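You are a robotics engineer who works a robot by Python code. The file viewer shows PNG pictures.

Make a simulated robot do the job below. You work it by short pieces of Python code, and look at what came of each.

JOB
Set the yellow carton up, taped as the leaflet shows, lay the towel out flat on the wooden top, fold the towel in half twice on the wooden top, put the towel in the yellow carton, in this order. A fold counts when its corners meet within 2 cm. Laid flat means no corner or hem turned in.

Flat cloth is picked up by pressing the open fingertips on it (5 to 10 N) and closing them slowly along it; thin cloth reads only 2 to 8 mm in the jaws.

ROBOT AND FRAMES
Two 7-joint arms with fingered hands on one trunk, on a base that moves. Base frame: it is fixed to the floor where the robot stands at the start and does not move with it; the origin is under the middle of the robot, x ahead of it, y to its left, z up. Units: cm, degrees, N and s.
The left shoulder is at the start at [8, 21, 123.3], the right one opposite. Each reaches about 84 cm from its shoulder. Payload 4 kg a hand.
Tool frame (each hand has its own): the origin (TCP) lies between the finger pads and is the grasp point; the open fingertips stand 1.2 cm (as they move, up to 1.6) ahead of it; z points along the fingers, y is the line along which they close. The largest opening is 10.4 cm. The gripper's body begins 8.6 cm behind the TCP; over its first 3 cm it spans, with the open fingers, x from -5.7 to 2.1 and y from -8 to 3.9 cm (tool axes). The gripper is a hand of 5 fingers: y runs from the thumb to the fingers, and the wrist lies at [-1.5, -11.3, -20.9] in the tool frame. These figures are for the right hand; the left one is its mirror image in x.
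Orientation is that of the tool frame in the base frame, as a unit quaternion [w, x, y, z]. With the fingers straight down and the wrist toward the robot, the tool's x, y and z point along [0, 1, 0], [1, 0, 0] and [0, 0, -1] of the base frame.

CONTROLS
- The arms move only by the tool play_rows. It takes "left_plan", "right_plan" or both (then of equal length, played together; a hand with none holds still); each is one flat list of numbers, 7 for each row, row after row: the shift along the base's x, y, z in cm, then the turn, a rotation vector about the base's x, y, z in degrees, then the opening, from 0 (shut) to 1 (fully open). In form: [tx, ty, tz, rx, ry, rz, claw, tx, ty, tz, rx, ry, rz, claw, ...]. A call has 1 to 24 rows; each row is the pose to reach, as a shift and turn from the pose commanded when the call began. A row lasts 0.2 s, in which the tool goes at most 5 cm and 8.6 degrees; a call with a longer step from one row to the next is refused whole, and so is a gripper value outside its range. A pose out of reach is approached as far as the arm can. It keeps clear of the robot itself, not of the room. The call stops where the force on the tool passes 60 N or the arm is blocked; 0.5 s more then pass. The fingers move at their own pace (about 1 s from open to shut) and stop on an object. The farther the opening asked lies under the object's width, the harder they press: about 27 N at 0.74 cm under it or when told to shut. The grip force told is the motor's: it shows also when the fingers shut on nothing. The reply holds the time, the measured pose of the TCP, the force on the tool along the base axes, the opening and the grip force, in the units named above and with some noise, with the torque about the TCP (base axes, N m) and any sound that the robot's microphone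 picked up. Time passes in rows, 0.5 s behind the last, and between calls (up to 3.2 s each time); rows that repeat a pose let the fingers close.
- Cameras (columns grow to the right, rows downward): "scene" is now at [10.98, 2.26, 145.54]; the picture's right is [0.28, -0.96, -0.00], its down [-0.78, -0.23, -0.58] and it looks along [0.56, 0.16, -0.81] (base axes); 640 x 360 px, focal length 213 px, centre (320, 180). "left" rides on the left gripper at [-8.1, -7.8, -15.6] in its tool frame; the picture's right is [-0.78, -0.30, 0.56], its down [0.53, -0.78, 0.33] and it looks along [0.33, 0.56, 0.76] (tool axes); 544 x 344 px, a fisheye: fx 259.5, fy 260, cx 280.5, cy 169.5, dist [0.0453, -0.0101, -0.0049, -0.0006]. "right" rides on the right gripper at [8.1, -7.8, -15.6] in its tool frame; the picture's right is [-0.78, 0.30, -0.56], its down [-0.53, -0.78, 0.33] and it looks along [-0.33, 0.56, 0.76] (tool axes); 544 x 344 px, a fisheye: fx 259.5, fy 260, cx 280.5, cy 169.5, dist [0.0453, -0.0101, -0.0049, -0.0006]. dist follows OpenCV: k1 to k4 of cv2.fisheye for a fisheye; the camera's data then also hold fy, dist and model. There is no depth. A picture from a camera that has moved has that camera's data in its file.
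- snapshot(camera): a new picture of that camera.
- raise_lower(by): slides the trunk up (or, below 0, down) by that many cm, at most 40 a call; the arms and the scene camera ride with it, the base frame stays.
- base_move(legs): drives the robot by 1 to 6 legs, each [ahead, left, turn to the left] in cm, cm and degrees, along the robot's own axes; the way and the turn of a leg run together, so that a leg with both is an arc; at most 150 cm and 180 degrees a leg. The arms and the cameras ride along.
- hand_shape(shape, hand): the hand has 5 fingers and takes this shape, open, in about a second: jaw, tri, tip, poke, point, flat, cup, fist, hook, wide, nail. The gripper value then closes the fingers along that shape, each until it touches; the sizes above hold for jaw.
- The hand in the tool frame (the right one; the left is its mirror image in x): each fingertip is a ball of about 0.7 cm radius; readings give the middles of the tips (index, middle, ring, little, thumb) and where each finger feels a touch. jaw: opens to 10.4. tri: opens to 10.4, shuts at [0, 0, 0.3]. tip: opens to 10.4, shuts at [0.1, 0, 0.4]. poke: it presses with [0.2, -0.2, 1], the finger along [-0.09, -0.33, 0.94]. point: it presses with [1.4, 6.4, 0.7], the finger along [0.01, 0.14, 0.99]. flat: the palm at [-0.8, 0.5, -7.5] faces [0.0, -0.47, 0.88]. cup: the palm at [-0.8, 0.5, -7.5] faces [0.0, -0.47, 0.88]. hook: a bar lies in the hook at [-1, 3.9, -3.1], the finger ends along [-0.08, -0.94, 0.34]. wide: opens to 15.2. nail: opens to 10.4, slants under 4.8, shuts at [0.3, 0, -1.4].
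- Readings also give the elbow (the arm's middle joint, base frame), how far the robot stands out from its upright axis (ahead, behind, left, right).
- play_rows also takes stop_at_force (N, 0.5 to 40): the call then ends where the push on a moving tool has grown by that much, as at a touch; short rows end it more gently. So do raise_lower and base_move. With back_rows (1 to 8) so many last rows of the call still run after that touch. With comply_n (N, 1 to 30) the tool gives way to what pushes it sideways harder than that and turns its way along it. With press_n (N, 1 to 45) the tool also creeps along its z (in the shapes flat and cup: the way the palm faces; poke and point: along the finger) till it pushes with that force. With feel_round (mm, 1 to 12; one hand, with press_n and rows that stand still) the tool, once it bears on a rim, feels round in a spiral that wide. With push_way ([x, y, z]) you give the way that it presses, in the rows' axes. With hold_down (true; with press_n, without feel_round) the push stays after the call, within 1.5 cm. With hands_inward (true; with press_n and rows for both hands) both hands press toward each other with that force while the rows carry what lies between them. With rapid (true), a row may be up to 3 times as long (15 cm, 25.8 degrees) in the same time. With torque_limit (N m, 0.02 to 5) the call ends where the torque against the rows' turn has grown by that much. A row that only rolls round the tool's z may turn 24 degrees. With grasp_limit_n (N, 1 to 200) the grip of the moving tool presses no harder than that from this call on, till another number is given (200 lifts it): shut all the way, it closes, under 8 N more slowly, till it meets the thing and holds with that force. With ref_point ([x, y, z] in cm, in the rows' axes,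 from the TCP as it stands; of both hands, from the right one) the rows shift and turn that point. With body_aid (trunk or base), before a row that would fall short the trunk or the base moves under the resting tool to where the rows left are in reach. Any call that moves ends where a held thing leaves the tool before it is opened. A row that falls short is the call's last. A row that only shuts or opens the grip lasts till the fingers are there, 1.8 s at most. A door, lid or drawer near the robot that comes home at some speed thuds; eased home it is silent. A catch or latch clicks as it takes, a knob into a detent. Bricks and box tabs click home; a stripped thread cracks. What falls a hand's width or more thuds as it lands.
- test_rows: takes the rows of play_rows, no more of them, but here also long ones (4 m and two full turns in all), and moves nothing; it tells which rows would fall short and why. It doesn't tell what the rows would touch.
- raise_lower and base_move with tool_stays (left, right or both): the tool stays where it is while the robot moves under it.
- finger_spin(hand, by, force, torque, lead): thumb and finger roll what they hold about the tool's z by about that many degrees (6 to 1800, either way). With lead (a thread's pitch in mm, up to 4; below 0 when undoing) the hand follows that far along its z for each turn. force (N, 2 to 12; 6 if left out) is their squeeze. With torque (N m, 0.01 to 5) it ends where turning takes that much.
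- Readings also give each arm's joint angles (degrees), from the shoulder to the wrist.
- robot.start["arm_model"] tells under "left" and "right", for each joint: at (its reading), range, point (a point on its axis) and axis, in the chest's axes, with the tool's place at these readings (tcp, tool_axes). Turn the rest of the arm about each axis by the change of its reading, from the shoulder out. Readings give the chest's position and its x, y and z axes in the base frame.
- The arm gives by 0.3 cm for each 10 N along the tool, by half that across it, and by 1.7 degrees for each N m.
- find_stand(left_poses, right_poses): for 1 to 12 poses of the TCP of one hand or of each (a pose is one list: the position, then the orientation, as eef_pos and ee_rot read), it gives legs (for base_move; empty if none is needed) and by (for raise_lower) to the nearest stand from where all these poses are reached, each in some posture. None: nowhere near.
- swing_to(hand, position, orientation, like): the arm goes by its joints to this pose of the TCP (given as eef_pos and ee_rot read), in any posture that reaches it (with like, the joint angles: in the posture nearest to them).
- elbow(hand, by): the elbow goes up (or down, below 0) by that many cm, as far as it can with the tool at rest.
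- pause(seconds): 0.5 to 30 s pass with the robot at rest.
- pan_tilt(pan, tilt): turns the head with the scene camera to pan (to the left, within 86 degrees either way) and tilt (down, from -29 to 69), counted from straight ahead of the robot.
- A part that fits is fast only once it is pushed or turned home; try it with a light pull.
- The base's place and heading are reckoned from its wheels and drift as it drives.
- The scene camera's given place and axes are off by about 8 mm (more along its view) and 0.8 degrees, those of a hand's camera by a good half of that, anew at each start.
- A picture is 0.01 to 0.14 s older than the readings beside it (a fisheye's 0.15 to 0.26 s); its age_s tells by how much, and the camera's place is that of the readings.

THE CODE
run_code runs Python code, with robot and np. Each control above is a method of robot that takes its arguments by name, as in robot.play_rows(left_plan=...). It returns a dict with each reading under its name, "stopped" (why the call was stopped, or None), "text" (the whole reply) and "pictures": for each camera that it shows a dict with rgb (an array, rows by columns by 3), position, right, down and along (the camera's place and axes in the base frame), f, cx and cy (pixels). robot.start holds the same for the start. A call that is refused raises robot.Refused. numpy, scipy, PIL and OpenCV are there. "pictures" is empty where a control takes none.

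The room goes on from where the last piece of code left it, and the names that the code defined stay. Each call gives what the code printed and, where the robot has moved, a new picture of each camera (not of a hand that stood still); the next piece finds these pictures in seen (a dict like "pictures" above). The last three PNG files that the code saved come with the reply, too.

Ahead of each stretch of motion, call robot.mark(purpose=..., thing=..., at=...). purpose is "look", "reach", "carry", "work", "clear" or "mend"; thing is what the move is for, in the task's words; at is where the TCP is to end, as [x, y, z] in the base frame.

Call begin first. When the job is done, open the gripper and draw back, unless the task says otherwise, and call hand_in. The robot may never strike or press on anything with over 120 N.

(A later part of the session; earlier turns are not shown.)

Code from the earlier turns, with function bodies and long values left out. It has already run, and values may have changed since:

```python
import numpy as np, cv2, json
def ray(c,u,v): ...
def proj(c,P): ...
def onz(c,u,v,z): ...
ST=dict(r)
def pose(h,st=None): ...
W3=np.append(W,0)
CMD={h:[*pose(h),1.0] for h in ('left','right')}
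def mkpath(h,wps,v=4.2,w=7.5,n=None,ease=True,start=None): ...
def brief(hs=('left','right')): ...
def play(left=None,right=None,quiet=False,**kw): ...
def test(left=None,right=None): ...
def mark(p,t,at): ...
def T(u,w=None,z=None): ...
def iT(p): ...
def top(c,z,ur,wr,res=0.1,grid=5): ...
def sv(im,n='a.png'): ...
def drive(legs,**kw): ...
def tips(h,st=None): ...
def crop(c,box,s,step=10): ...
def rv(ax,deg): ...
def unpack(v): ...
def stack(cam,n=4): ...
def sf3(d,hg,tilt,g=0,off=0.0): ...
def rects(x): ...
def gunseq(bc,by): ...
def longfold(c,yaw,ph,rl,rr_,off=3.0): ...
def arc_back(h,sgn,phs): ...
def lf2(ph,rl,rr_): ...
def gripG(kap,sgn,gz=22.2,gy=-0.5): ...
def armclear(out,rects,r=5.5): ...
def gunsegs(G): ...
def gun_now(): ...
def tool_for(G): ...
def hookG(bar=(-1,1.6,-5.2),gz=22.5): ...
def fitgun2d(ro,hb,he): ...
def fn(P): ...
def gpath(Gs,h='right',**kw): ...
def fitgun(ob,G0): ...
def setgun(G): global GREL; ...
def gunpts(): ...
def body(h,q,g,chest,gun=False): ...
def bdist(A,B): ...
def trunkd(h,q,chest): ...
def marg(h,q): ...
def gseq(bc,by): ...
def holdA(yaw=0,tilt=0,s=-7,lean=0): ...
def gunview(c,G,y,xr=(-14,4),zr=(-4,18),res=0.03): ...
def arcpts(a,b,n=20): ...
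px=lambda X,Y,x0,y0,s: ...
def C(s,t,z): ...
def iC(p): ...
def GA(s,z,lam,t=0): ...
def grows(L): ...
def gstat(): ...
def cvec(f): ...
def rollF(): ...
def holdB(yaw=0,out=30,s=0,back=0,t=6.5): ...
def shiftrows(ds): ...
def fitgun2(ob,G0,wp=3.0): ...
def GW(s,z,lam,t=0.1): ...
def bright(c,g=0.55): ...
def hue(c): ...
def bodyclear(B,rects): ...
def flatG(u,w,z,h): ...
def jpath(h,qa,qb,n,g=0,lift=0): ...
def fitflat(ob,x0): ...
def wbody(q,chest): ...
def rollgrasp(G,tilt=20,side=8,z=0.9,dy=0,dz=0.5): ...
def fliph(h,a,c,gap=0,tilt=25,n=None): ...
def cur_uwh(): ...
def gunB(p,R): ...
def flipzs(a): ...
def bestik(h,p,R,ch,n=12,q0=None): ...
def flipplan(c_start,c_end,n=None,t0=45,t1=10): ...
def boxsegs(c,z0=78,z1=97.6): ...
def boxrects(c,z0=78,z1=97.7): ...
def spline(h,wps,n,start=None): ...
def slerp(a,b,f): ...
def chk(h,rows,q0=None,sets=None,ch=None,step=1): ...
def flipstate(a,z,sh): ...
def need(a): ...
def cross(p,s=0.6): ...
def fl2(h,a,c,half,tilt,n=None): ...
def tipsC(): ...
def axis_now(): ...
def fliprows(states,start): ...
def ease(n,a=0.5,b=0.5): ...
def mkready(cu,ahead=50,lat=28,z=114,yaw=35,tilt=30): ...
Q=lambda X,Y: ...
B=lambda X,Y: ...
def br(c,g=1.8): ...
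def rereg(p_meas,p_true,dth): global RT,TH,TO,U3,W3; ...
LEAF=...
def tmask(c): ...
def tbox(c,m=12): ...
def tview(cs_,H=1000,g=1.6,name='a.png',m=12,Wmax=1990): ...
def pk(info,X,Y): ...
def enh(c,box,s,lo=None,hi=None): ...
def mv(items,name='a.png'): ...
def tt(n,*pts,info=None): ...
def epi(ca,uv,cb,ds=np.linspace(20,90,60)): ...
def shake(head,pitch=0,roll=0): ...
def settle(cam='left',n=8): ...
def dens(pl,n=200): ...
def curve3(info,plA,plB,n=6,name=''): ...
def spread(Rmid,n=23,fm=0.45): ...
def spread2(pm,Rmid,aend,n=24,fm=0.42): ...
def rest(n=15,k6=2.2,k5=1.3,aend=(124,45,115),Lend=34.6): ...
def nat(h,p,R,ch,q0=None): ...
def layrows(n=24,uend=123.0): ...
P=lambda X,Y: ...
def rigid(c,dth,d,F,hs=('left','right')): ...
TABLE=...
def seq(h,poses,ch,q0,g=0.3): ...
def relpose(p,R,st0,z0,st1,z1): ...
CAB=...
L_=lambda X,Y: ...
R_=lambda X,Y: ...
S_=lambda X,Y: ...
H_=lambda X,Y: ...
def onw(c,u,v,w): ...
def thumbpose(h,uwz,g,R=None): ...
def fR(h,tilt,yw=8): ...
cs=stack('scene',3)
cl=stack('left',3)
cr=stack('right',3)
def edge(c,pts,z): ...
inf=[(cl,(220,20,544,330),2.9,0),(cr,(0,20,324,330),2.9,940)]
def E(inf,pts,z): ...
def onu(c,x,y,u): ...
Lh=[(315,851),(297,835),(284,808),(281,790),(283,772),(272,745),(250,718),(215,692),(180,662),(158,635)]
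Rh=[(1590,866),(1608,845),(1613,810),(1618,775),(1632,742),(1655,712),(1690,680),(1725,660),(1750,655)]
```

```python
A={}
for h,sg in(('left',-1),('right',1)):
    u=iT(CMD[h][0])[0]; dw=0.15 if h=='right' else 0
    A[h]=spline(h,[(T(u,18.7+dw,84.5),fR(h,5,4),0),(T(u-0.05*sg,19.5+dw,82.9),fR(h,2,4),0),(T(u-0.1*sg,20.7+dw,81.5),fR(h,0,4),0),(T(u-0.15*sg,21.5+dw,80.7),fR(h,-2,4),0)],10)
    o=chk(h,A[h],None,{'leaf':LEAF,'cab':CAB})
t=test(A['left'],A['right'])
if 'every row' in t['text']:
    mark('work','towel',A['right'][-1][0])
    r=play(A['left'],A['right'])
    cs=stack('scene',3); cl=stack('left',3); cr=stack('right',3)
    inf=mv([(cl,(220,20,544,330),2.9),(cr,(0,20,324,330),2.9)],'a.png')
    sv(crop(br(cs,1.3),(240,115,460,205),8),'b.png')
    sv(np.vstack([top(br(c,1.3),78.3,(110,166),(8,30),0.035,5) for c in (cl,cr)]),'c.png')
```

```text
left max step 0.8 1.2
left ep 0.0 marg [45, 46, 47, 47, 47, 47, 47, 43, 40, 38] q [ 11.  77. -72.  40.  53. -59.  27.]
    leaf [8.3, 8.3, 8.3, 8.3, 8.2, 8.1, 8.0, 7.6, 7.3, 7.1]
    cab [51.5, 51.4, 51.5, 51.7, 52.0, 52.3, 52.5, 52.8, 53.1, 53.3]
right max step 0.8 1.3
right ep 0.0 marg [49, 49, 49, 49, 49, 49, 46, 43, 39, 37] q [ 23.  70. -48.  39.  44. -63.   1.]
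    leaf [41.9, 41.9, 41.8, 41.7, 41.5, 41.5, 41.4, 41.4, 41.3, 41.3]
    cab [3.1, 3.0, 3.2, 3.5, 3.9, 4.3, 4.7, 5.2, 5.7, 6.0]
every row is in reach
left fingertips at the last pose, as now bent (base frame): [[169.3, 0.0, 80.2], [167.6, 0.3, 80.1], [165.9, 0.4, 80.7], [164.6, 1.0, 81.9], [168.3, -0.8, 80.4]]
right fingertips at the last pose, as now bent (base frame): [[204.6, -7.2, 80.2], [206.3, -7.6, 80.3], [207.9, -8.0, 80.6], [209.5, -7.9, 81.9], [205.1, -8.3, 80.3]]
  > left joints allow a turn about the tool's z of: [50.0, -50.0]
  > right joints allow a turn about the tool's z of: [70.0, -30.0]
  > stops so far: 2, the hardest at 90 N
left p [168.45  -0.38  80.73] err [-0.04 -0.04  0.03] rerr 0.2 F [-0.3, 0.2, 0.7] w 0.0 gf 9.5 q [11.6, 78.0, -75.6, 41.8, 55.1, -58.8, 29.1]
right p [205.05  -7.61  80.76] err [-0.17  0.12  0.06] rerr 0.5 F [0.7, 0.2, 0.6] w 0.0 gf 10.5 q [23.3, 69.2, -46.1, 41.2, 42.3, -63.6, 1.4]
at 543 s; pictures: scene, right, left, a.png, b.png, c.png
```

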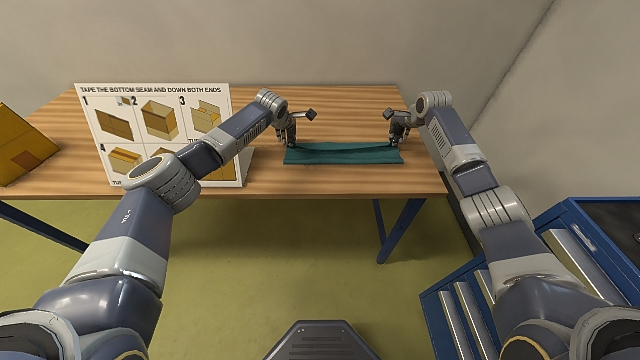

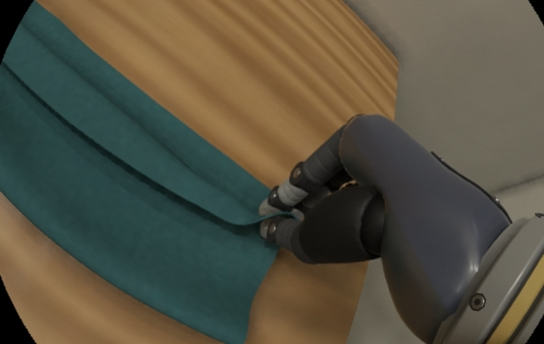

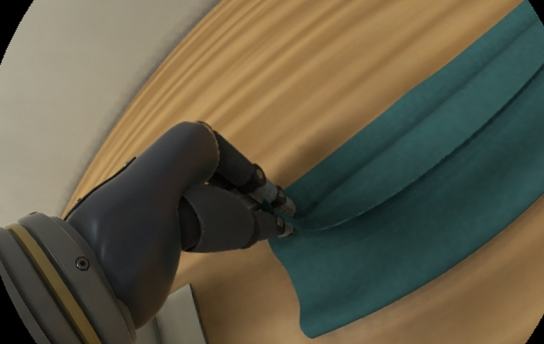

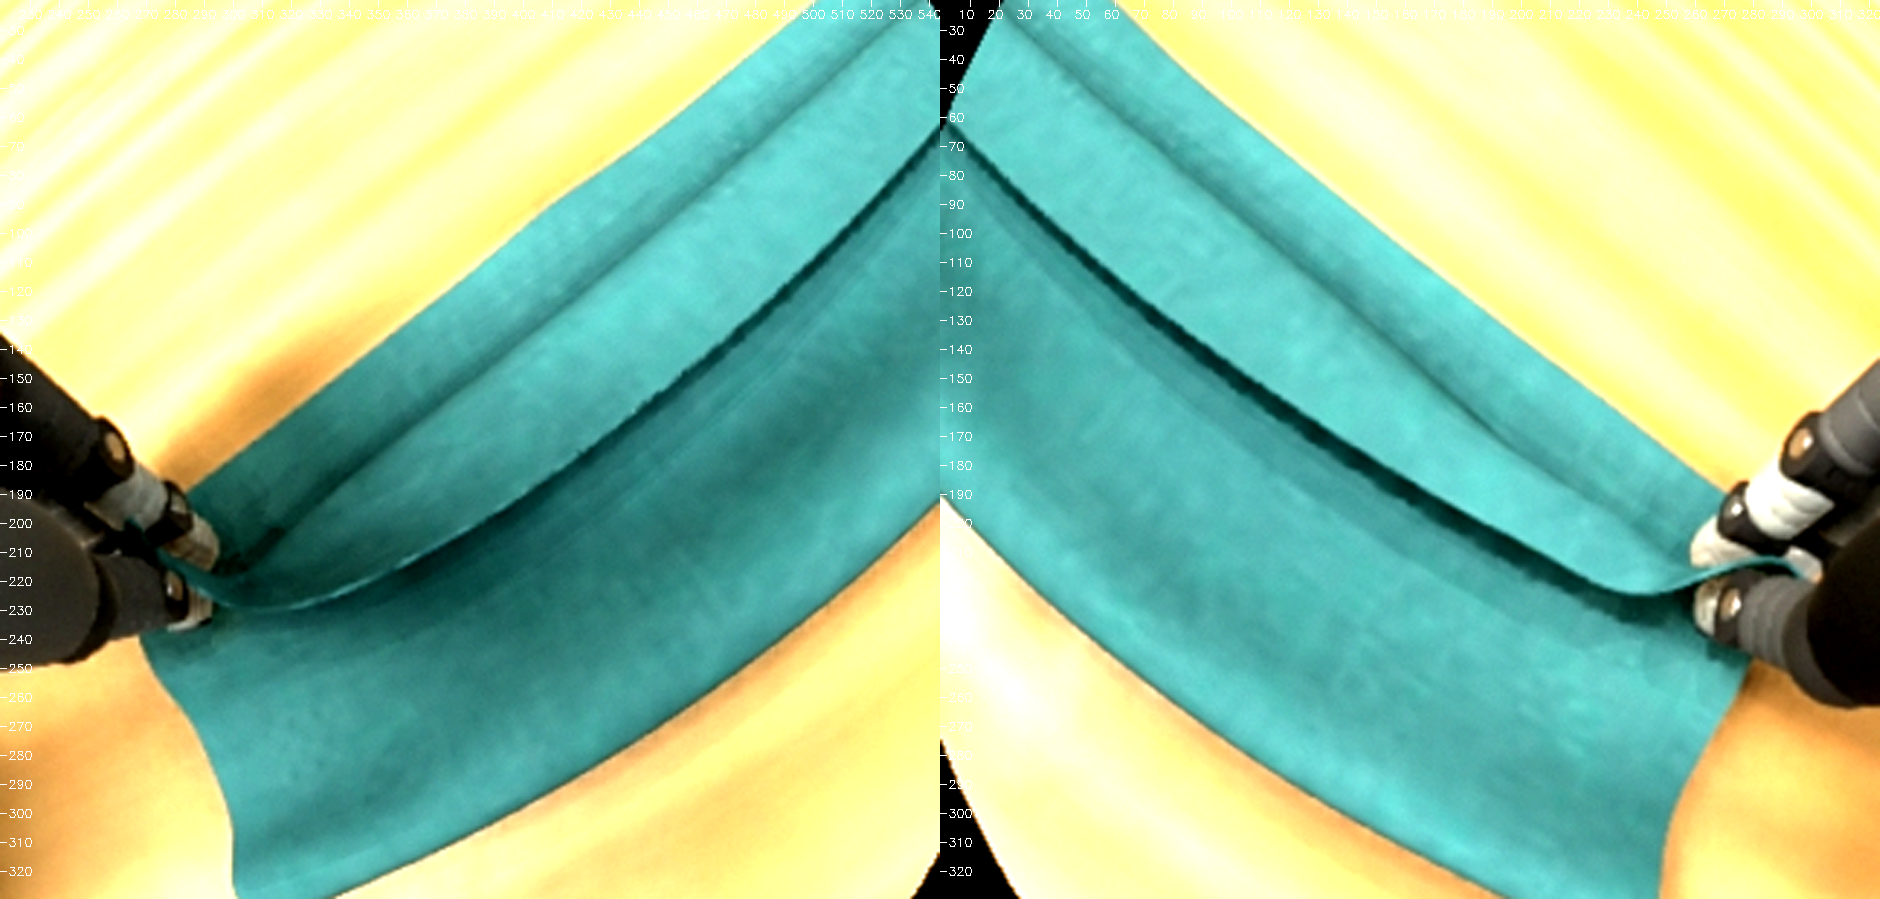

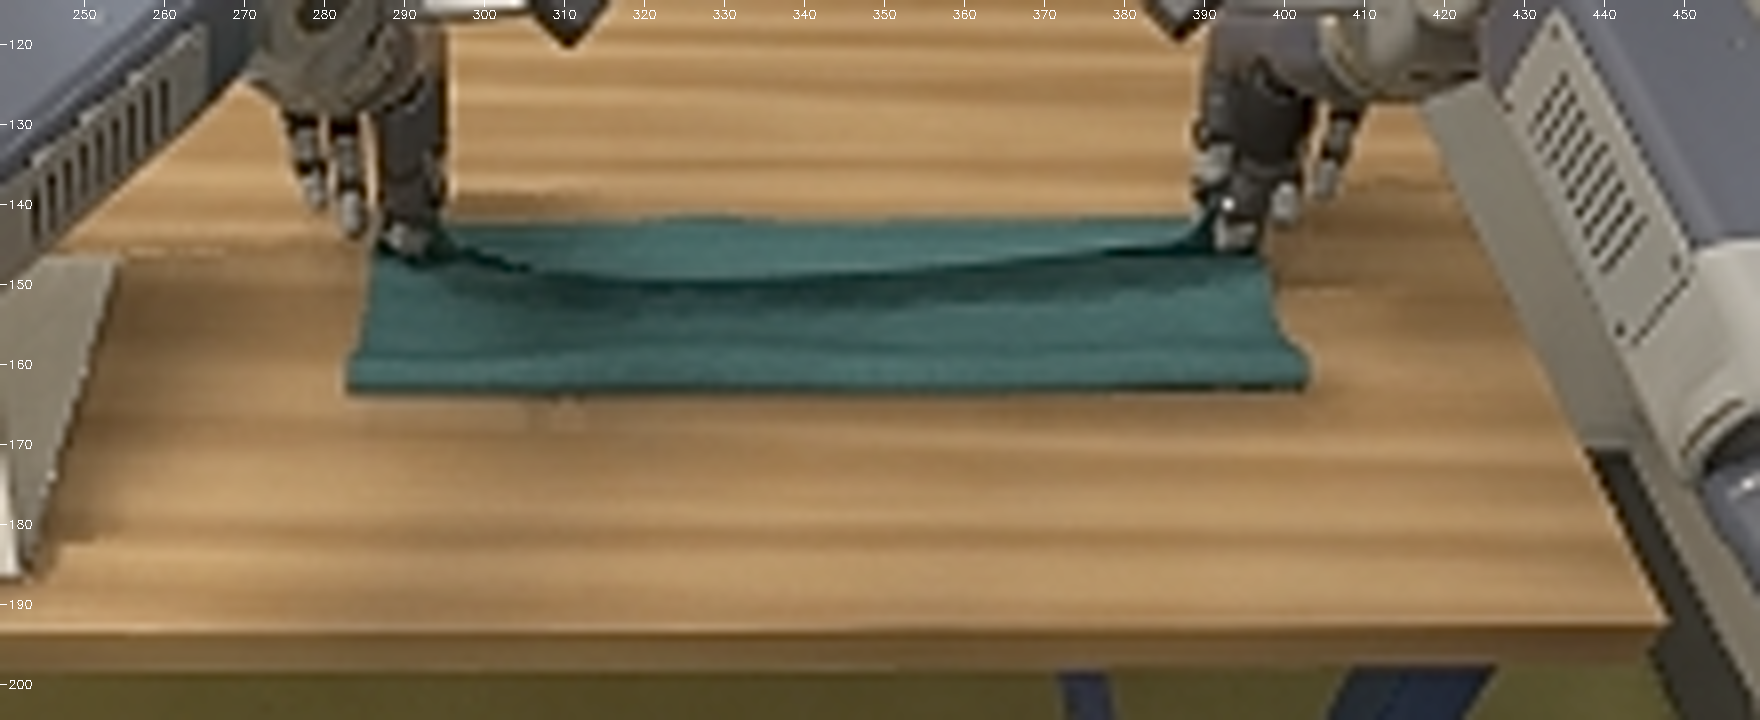

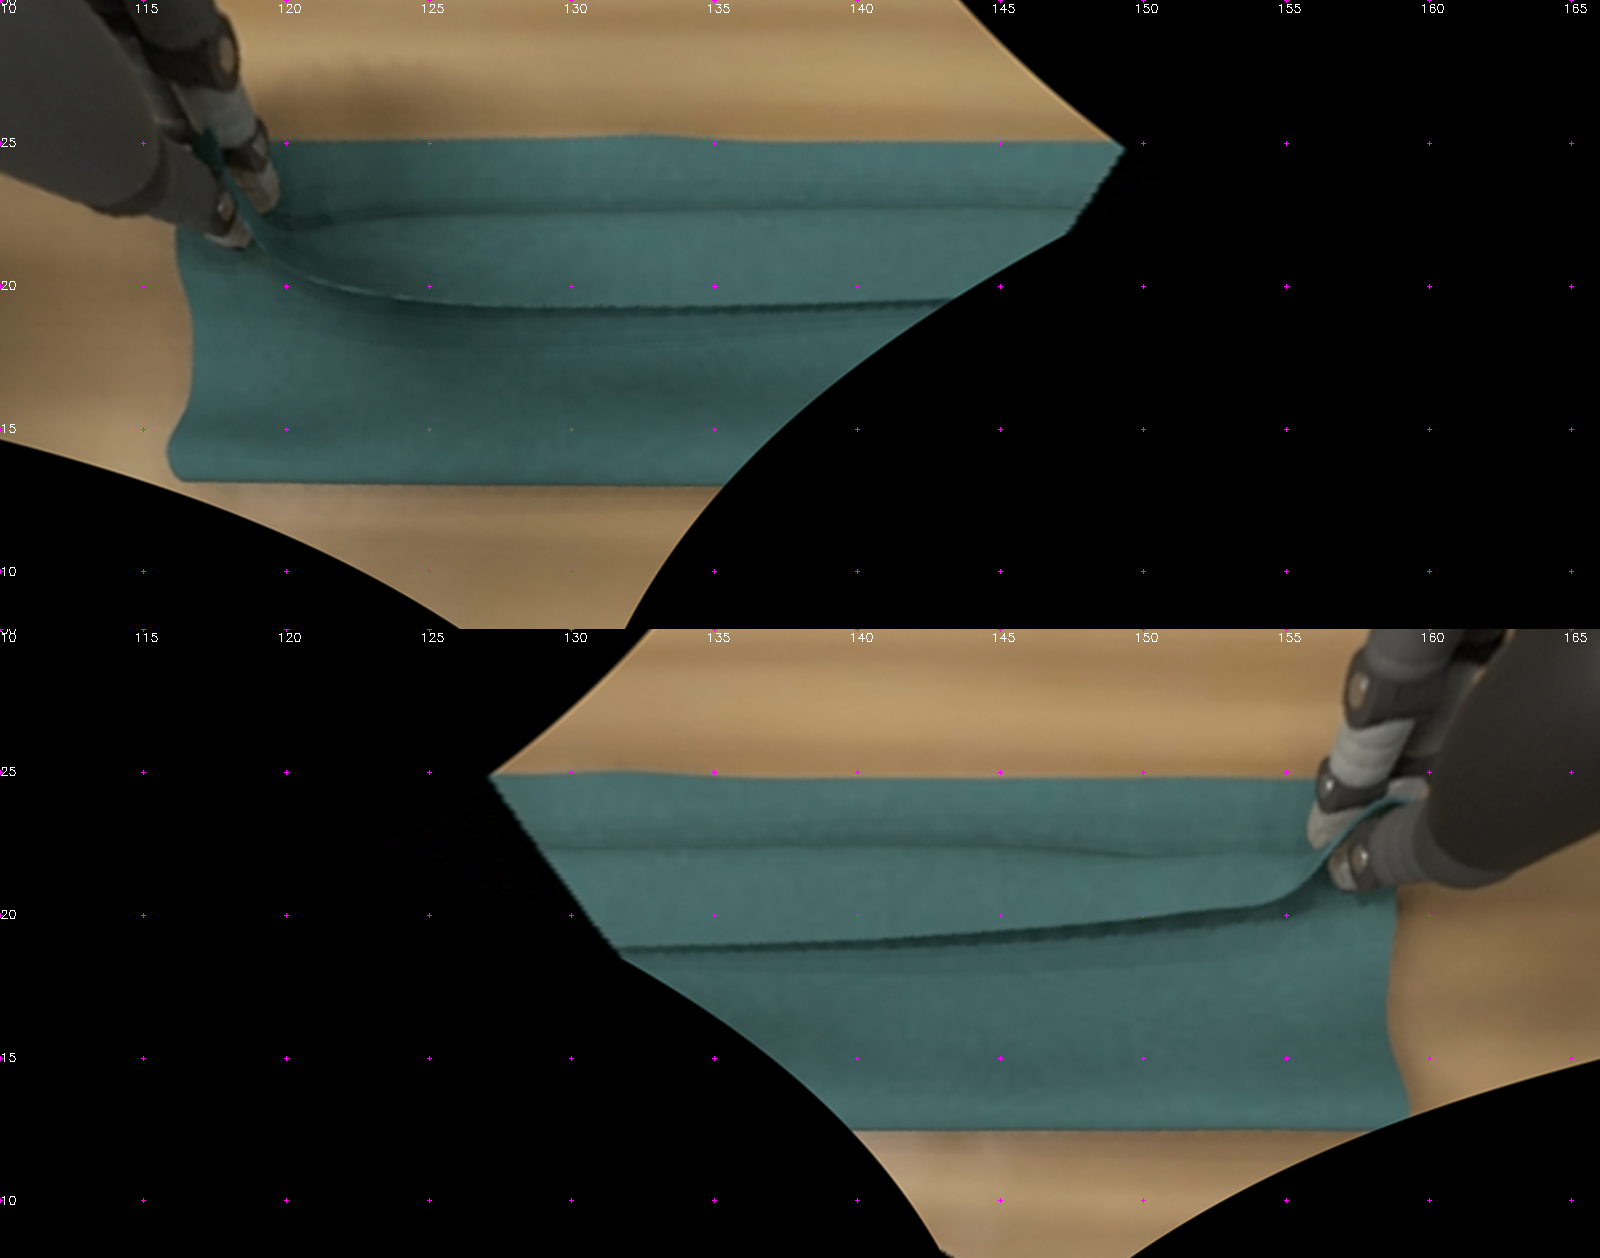

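```python
for yw,tl in((-18,-6),(-18,-9),(-25,-6)):
    A={}
    for h,sg in(('left',-1),('right',1)):
        p=iT(CMD[h][0])
        A[h]=mkpath(h,[(T(p[0]+0.35*sg,p[1]+0.4,80.9),fR(h,tl,yw),0)],n=7)
        o=chk(h,A[h],None,{'leaf':LEAF,'cab':CAB})
    t=test(A['left'],A['right'])
```

```text
left ep 0.0 marg [38, 37, 35, 33, 31, 28, 27] q [  2.  81. -73.  29.  48. -68.  48.]
    leaf [7.3, 7.6, 8.0, 8.3, 8.5, 8.4, 8.3]
    cab [53.3, 53.3, 53.5, 53.7, 53.9, 54.3, 54.4]
right ep 0.0 marg [38, 37, 36, 35, 34, 32, 31] q [ 17.  74. -49.  33.  33. -68.  27.]
    leaf [41.1, 40.7, 40.4, 40.1, 39.9, 39.7, 39.6]
    cab [6.3, 6.6, 6.9, 7.2, 7.6, 8.1, 8.3]
every row is in reach
left fingertips at the last pose, as now bent (base frame): [[168.8, 0.7, 80.4], [167.2, 0.3, 80.3], [165.6, -0.2, 80.9], [164.1, -0.1, 82.1], [168.2, -0.5, 80.6]]
right fingertips at the last pose, as now bent (base frame): [[205.2, -6.7, 80.4], [206.6, -7.7, 80.5], [208.0, -8.7, 80.8], [209.5, -9.1, 82.1], [205.2, -7.9, 80.6]]
left ep 0.0 marg [37, 35, 33, 30, 26, 23, 21] q [ -0.  82. -72.  23.  51. -68.  44.]
    leaf [7.3, 7.5, 7.8, 8.1, 8.4, 8.4, 8.3]
    cab [53.3, 53.5, 53.7, 54.0, 54.4, 54.9, 55.1]
right ep 0.0 marg [37, 36, 34, 32, 29, 26, 25] q [ 15.  76. -48.  27.  35. -69.  24.]
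    leaf [41.1, 40.8, 40.5, 40.2, 40.0, 39.9, 39.9]
    cab [6.4, 6.8, 7.2, 7.7, 8.3, 9.0, 9.4]
every row is in reach
left fingertips at the last pose, as now bent (base frame): [[168.8, 0.7, 80.4], [167.2, 0.3, 80.3], [165.6, -0.2, 80.9], [164.1, 0.0, 82.1], [168.2, -0.5, 80.6]]
right fingertips at the last pose, as now bent (base frame): [[205.2, -6.7, 80.3], [206.6, -7.7, 80.5], [208.0, -8.7, 80.8], [209.5, -9.1, 82.0], [205.2, -8.0, 80.6]]
left ep 0.0 marg [38, 36, 35, 32, 29, 26, 24] q [ -0.  81. -74.  26.  47. -70.  55.]
    leaf [7.4, 7.9, 8.3, 8.5, 8.3, 8.0, 7.8]
    cab [53.3, 53.3, 53.5, 53.8, 54.1, 54.6, 54.9]
right ep 0.0 marg [38, 37, 37, 35, 34, 32, 30] q [ 16.  74. -49.  32.  30. -70.  35.]
    leaf [41.0, 40.5, 40.1, 39.7, 39.5, 39.4, 39.3]
    cab [6.3, 6.6, 7.0, 7.4, 8.0, 8.6, 8.9]
every row is in reach
left fingertips at the last pose, as now bent (base frame): [[168.7, 0.8, 80.4], [167.1, 0.2, 80.3], [165.7, -0.5, 80.9], [164.1, -0.6, 82.1], [168.3, -0.5, 80.6]]
right fingertips at the last pose, as now bent (base frame): [[205.3, -6.7, 80.4], [206.6, -7.8, 80.5], [207.8, -9.0, 80.8], [209.2, -9.6, 82.1], [205.1, -7.9, 80.6]]
at 543 s; pictures: scene
```

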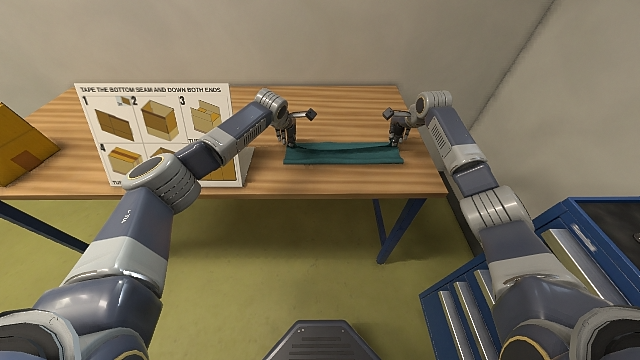

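```python
A={}
for h,sg in(('left',-1),('right',1)):
    p=iT(CMD[h][0])
    A[h]=mkpath(h,[(T(p[0]+0.35*sg,p[1]+0.4,80.9),rv(W3,6*sg)*fR(h,-8,-22),0)],n=7)
    o=chk(h,A[h],None,{'leaf':LEAF,'cab':CAB}); print(RT.inv().apply(A[h][-1][1].apply([0,0,-1])))
t=test(A['left'],A['right'])
if 'every row' in t['text']:
    mark('work','towel',A['right'][-1][0])
    r=play(A['left'],A['right'],stop_at_force=4)
    cs=stack('scene',3); cl=stack('left',3); cr=stack('right',3)
    inf=mv([(cl,(220,20,544,330),2.9),(cr,(0,20,324,330),2.9)],'a.png')
    sv(crop(br(cs,1.3),(240,115,460,205),8),'b.png')
    sv(np.vstack([top(br(c,1.3),78.3,(110,166),(8,30),0.035,5) for c in (cl,cr)]),'c.png')
```

```text
left ep 0.0 marg [38, 36, 34, 31, 29, 26, 24] q [  3.  81. -70.  26.  53. -67.  48.]
    leaf [7.2, 7.3, 7.4, 7.4, 7.5, 7.4, 7.3]
    cab [53.4, 53.8, 54.3, 54.9, 55.5, 56.3, 56.6]
[-0.16  0.13  0.98]
right ep 0.0 marg [37, 35, 34, 32, 29, 27, 25] q [ 17.  76. -46.  27.  37. -69.  27.]
    leaf [41.2, 41.1, 41.0, 41.0, 41.1, 41.3, 41.5]
    cab [6.4, 6.7, 7.1, 7.5, 7.9, 8.5, 8.7]
[0.16 0.13 0.98]
every row is in reach
left fingertips at the last pose, as now bent (base frame): [[168.8, 0.7, 80.4], [167.2, 0.2, 80.2], [165.6, -0.4, 80.7], [164.0, -0.3, 81.7], [168.3, -0.5, 80.6]]
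right fingertips at the last pose, as now bent (base frame): [[205.2, -6.7, 80.4], [206.5, -7.8, 80.4], [207.9, -8.9, 80.5], [209.5, -9.4, 81.6], [205.1, -7.9, 80.6]]
  > left joints allow a turn about the tool's z of: [60.0, -20.0]
  > right joints allow a turn about the tool's z of: [30.0, -40.0]
  > stops so far: 2, the hardest at 90 N
left p [168.29   0.02  80.78] err [ 0.07 -0.1  -0.12] rerr 0.2 F [0.3, -0.4, -0.1] w 0.0 gf 10.3 q [3.7, 80.9, -71.9, 28.0, 53.7, -67.6, 49.5]
right p [205.69  -7.23  80.9 ] err [0.05 0.18 0.  ] rerr 0.1 F [-0.1, 0.3, 0.5] w 0.0 gf 10.1 q [16.8, 75.2, -44.3, 28.4, 36.1, -69.3, 26.9]
at 546 s; pictures: scene, right, left, a.png, b.png, c.png
```

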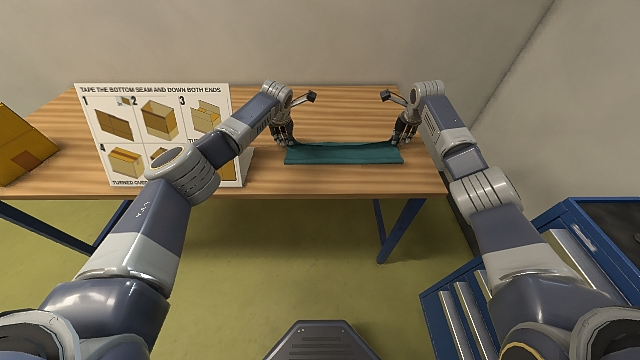

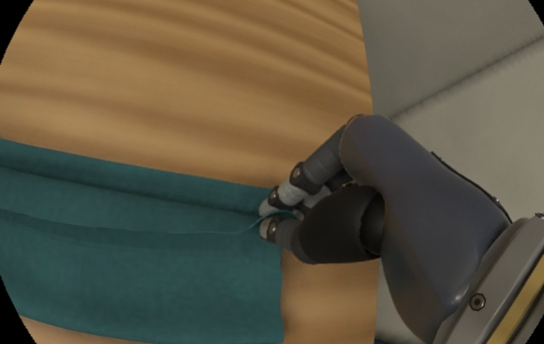

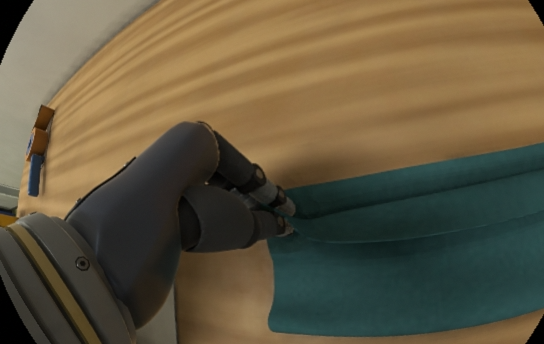

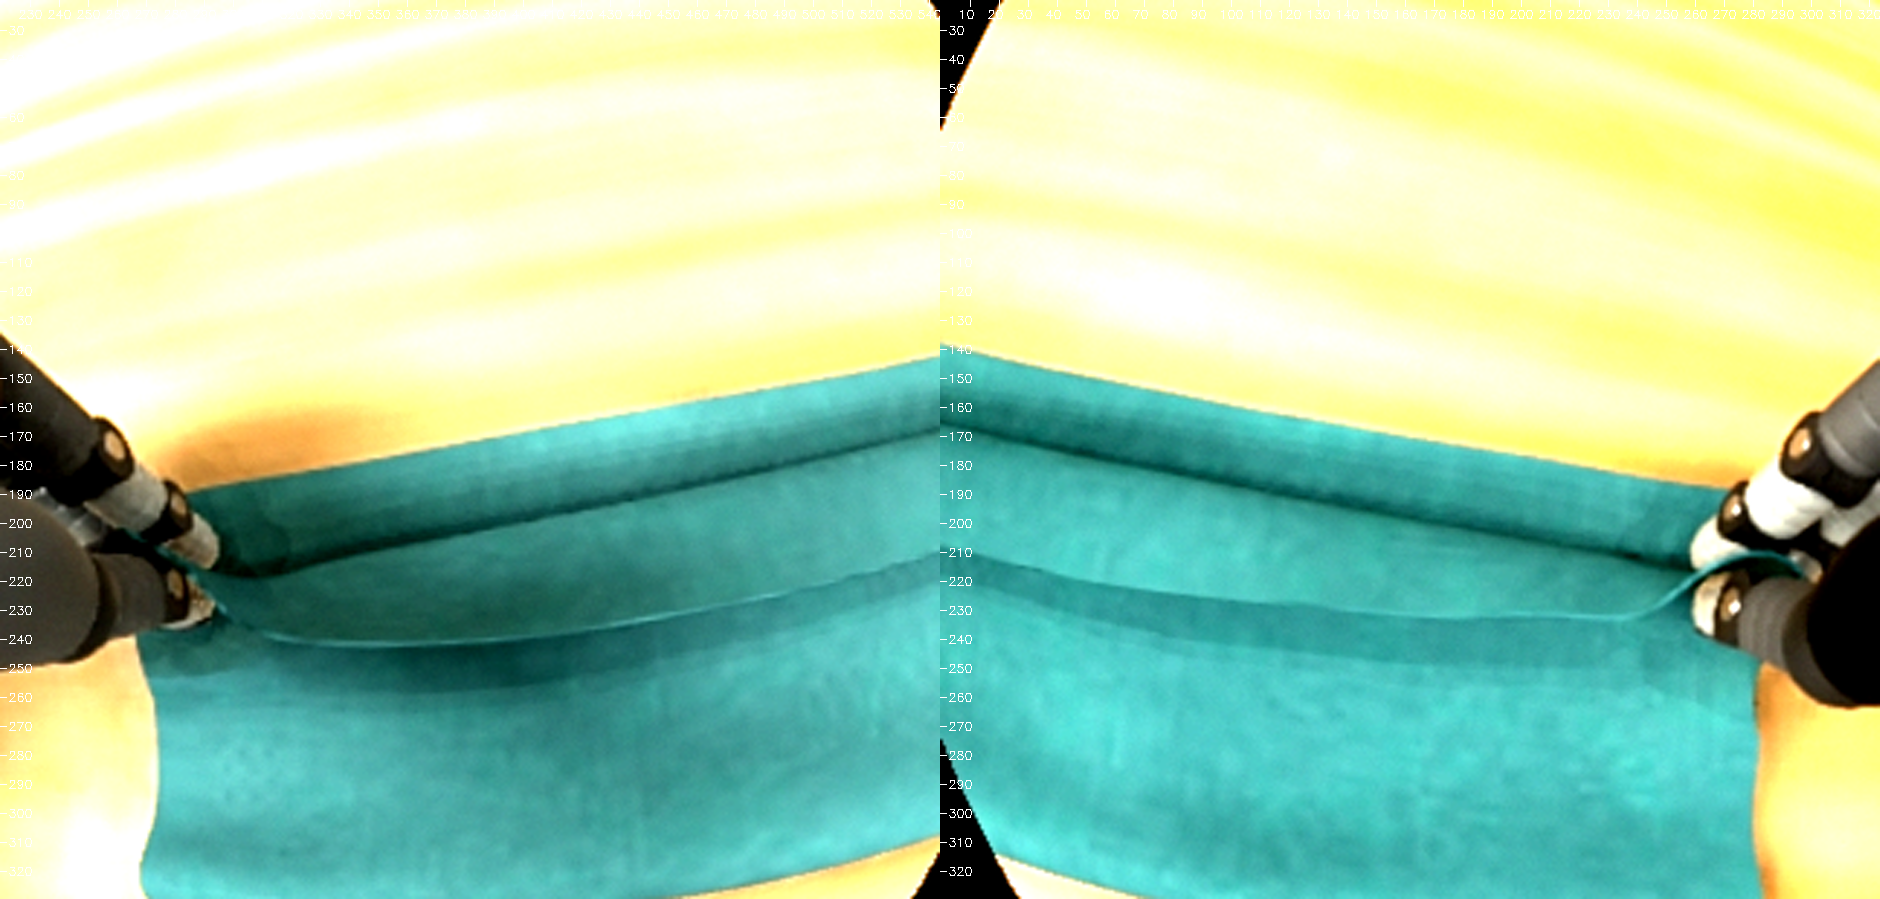

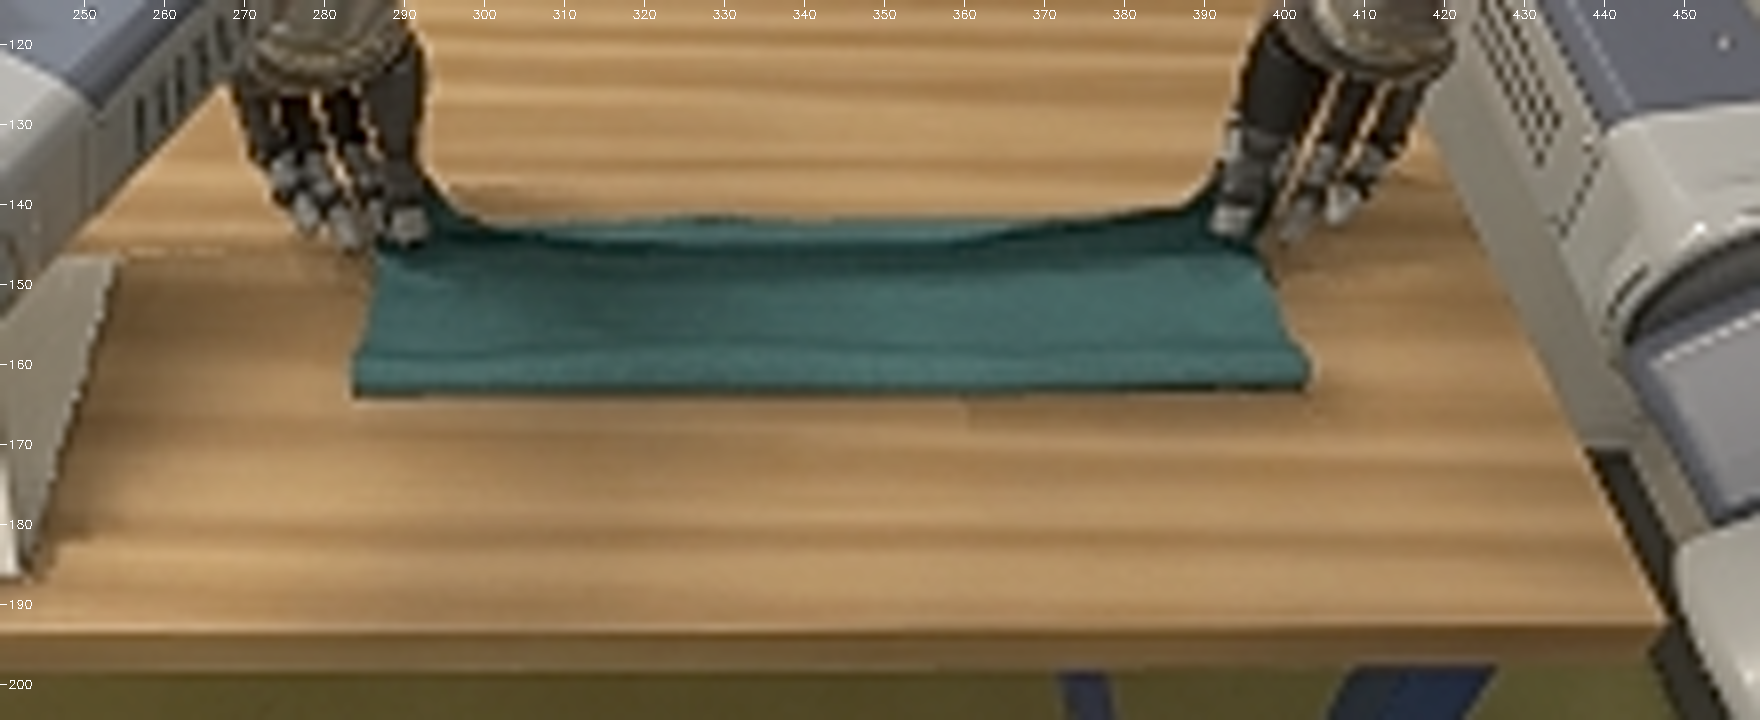

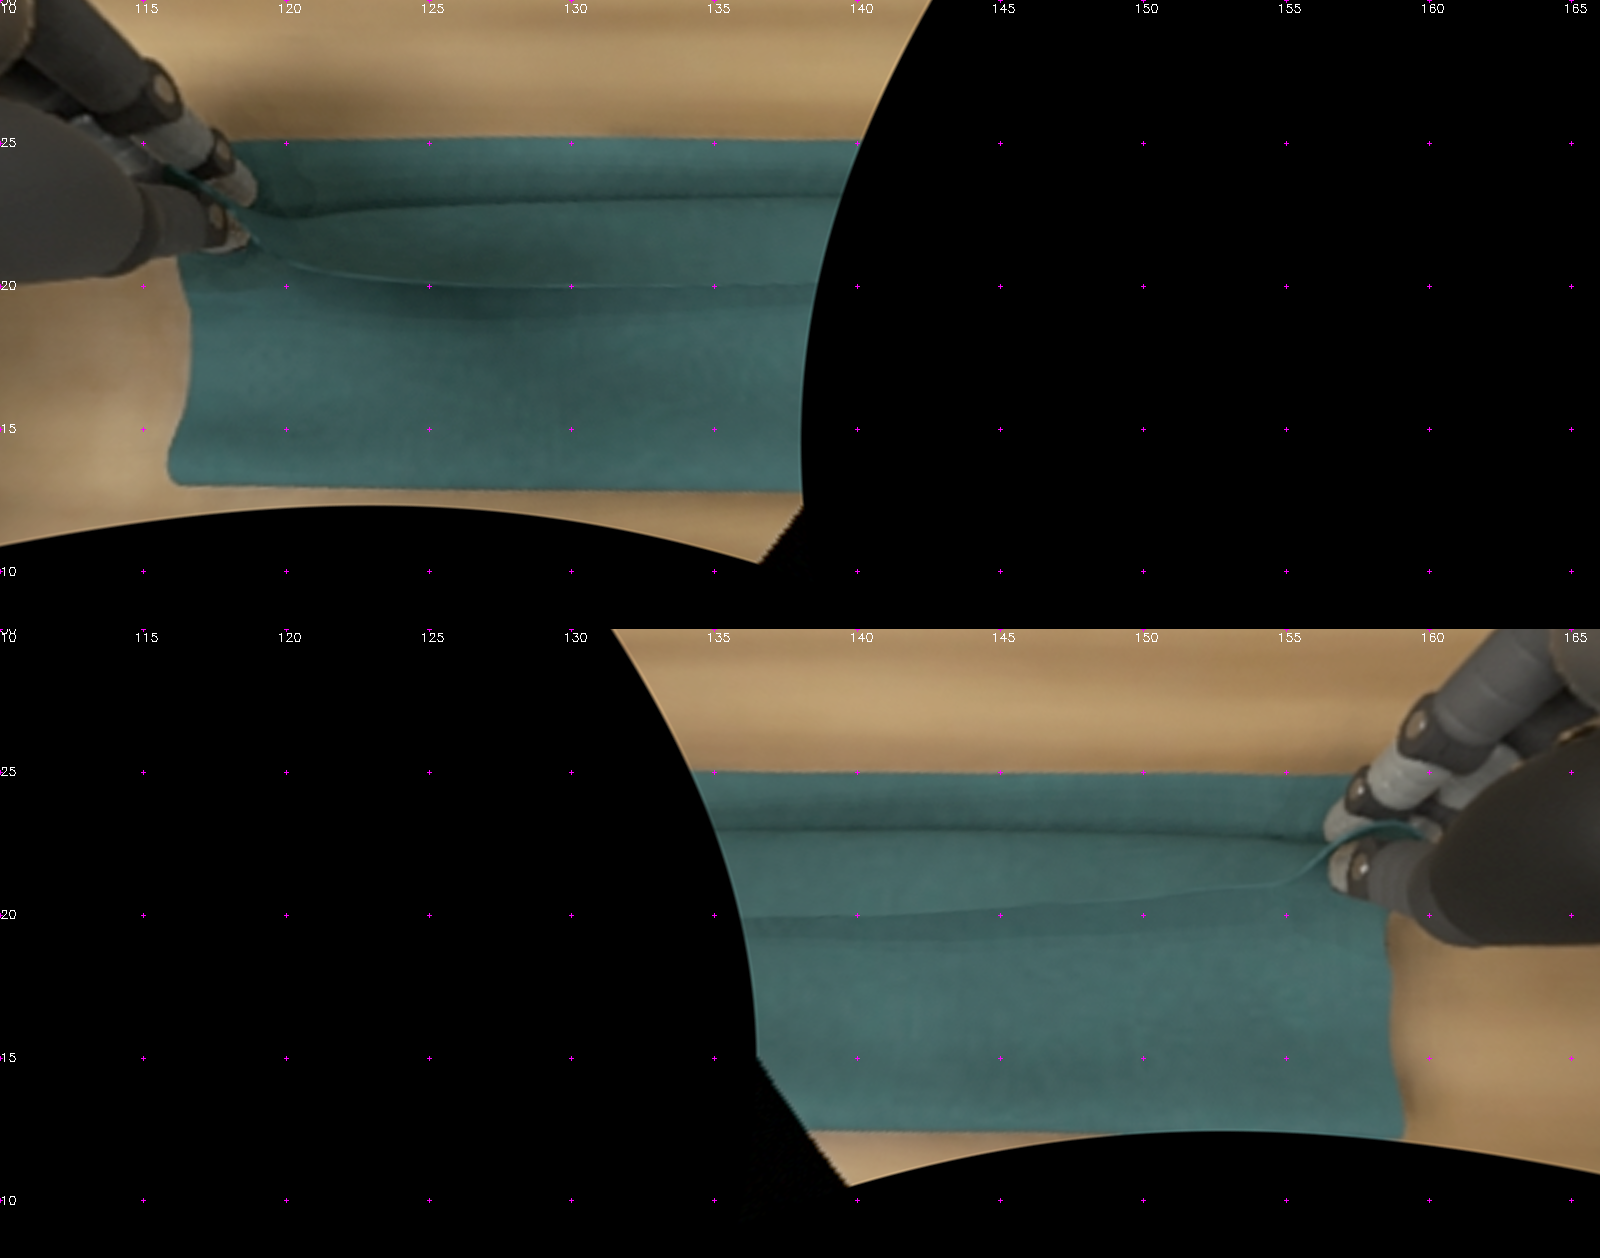

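```python
A={}
for h,sg in(('left',-1),('right',1)):
    p=iT(CMD[h][0])
    A[h]=mkpath(h,[(T(p[0]+0.5*sg,p[1]+0.1,80.95),rv(W3,13*sg)*fR(h,-8,-25),0)],n=5)
    o=chk(h,A[h],None,{'leaf':LEAF,'cab':CAB,'tab':TABLE})
t=test(A['left'],A['right'])
if 'every row' in t['text']:
    mark('work','towel',A['right'][-1][0])
    r=play(A['left'],A['right'],stop_at_force=3)
    cs=stack('scene',3); cl=stack('left',3); cr=stack('right',3)
    inf=mv([(cl,(220,100,544,344),2.9),(cr,(0,100,324,344),2.9)],'a.png')
    sv(crop(br(cs,1.3),(240,115,460,205),8),'b.png')
    sv(np.vstack([top(br(c,1.3),78.3,(110,166),(8,30),0.035,5) for c in (cl,cr)]),'c.png')
```

```text
left ep 0.0 marg [24, 24, 24, 25, 25] q [  6.  80. -67.  27.  56. -66.  49.]
    leaf [7.0, 6.6, 6.2, 5.5, 5.2]
    cab [56.9, 57.6, 58.2, 58.8, 59.1]
    tab [1.5, 1.5, 1.5, 1.4, 1.4]
right ep 0.0 marg [24, 23, 22, 21, 20] q [ 17.  77. -41.  22.  40. -68.  25.]
    leaf [41.8, 42.5, 43.1, 43.8, 44.1]
    cab [9.0, 8.9, 8.9, 8.8, 8.8]
    tab [1.5, 1.5, 1.5, 1.4, 1.4]
every row is in reach
left fingertips at the last pose, as now bent (base frame): [[168.4, 1.0, 80.5], [166.8, 0.3, 80.1], [165.3, -0.3, 80.4], [163.5, -0.3, 81.2], [167.9, -0.3, 80.7]]
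right fingertips at the last pose, as now bent (base frame): [[205.7, -6.7, 80.5], [206.9, -7.8, 80.3], [208.2, -9.0, 80.3], [209.9, -9.6, 81.2], [205.6, -7.9, 80.7]]
  > left joints allow a turn about the tool's z of: [60.0, -20.0]
  > right joints allow a turn about the tool's z of: [20.0, -30.0]
  > stops so far: 2, the hardest at 90 N
left p [167.89   0.32  80.82] err [ 0.14  0.   -0.13] rerr 0.3 F [2.9, -1.0, -0.7] w 0.0 gf 10.0 q [7.2, 80.1, -70.7, 29.6, 58.7, -66.0, 50.7]
right p [206.1   -7.17  80.86] err [-0.05  0.24 -0.09] rerr 0.3 F [-3.0, 0.8, 0.1] w 0.0 gf 9.8 q [17.7, 75.6, -40.5, 25.1, 39.8, -68.5, 26.1]
at 551 s; pictures: scene, right, left, a.png, b.png, c.png
```

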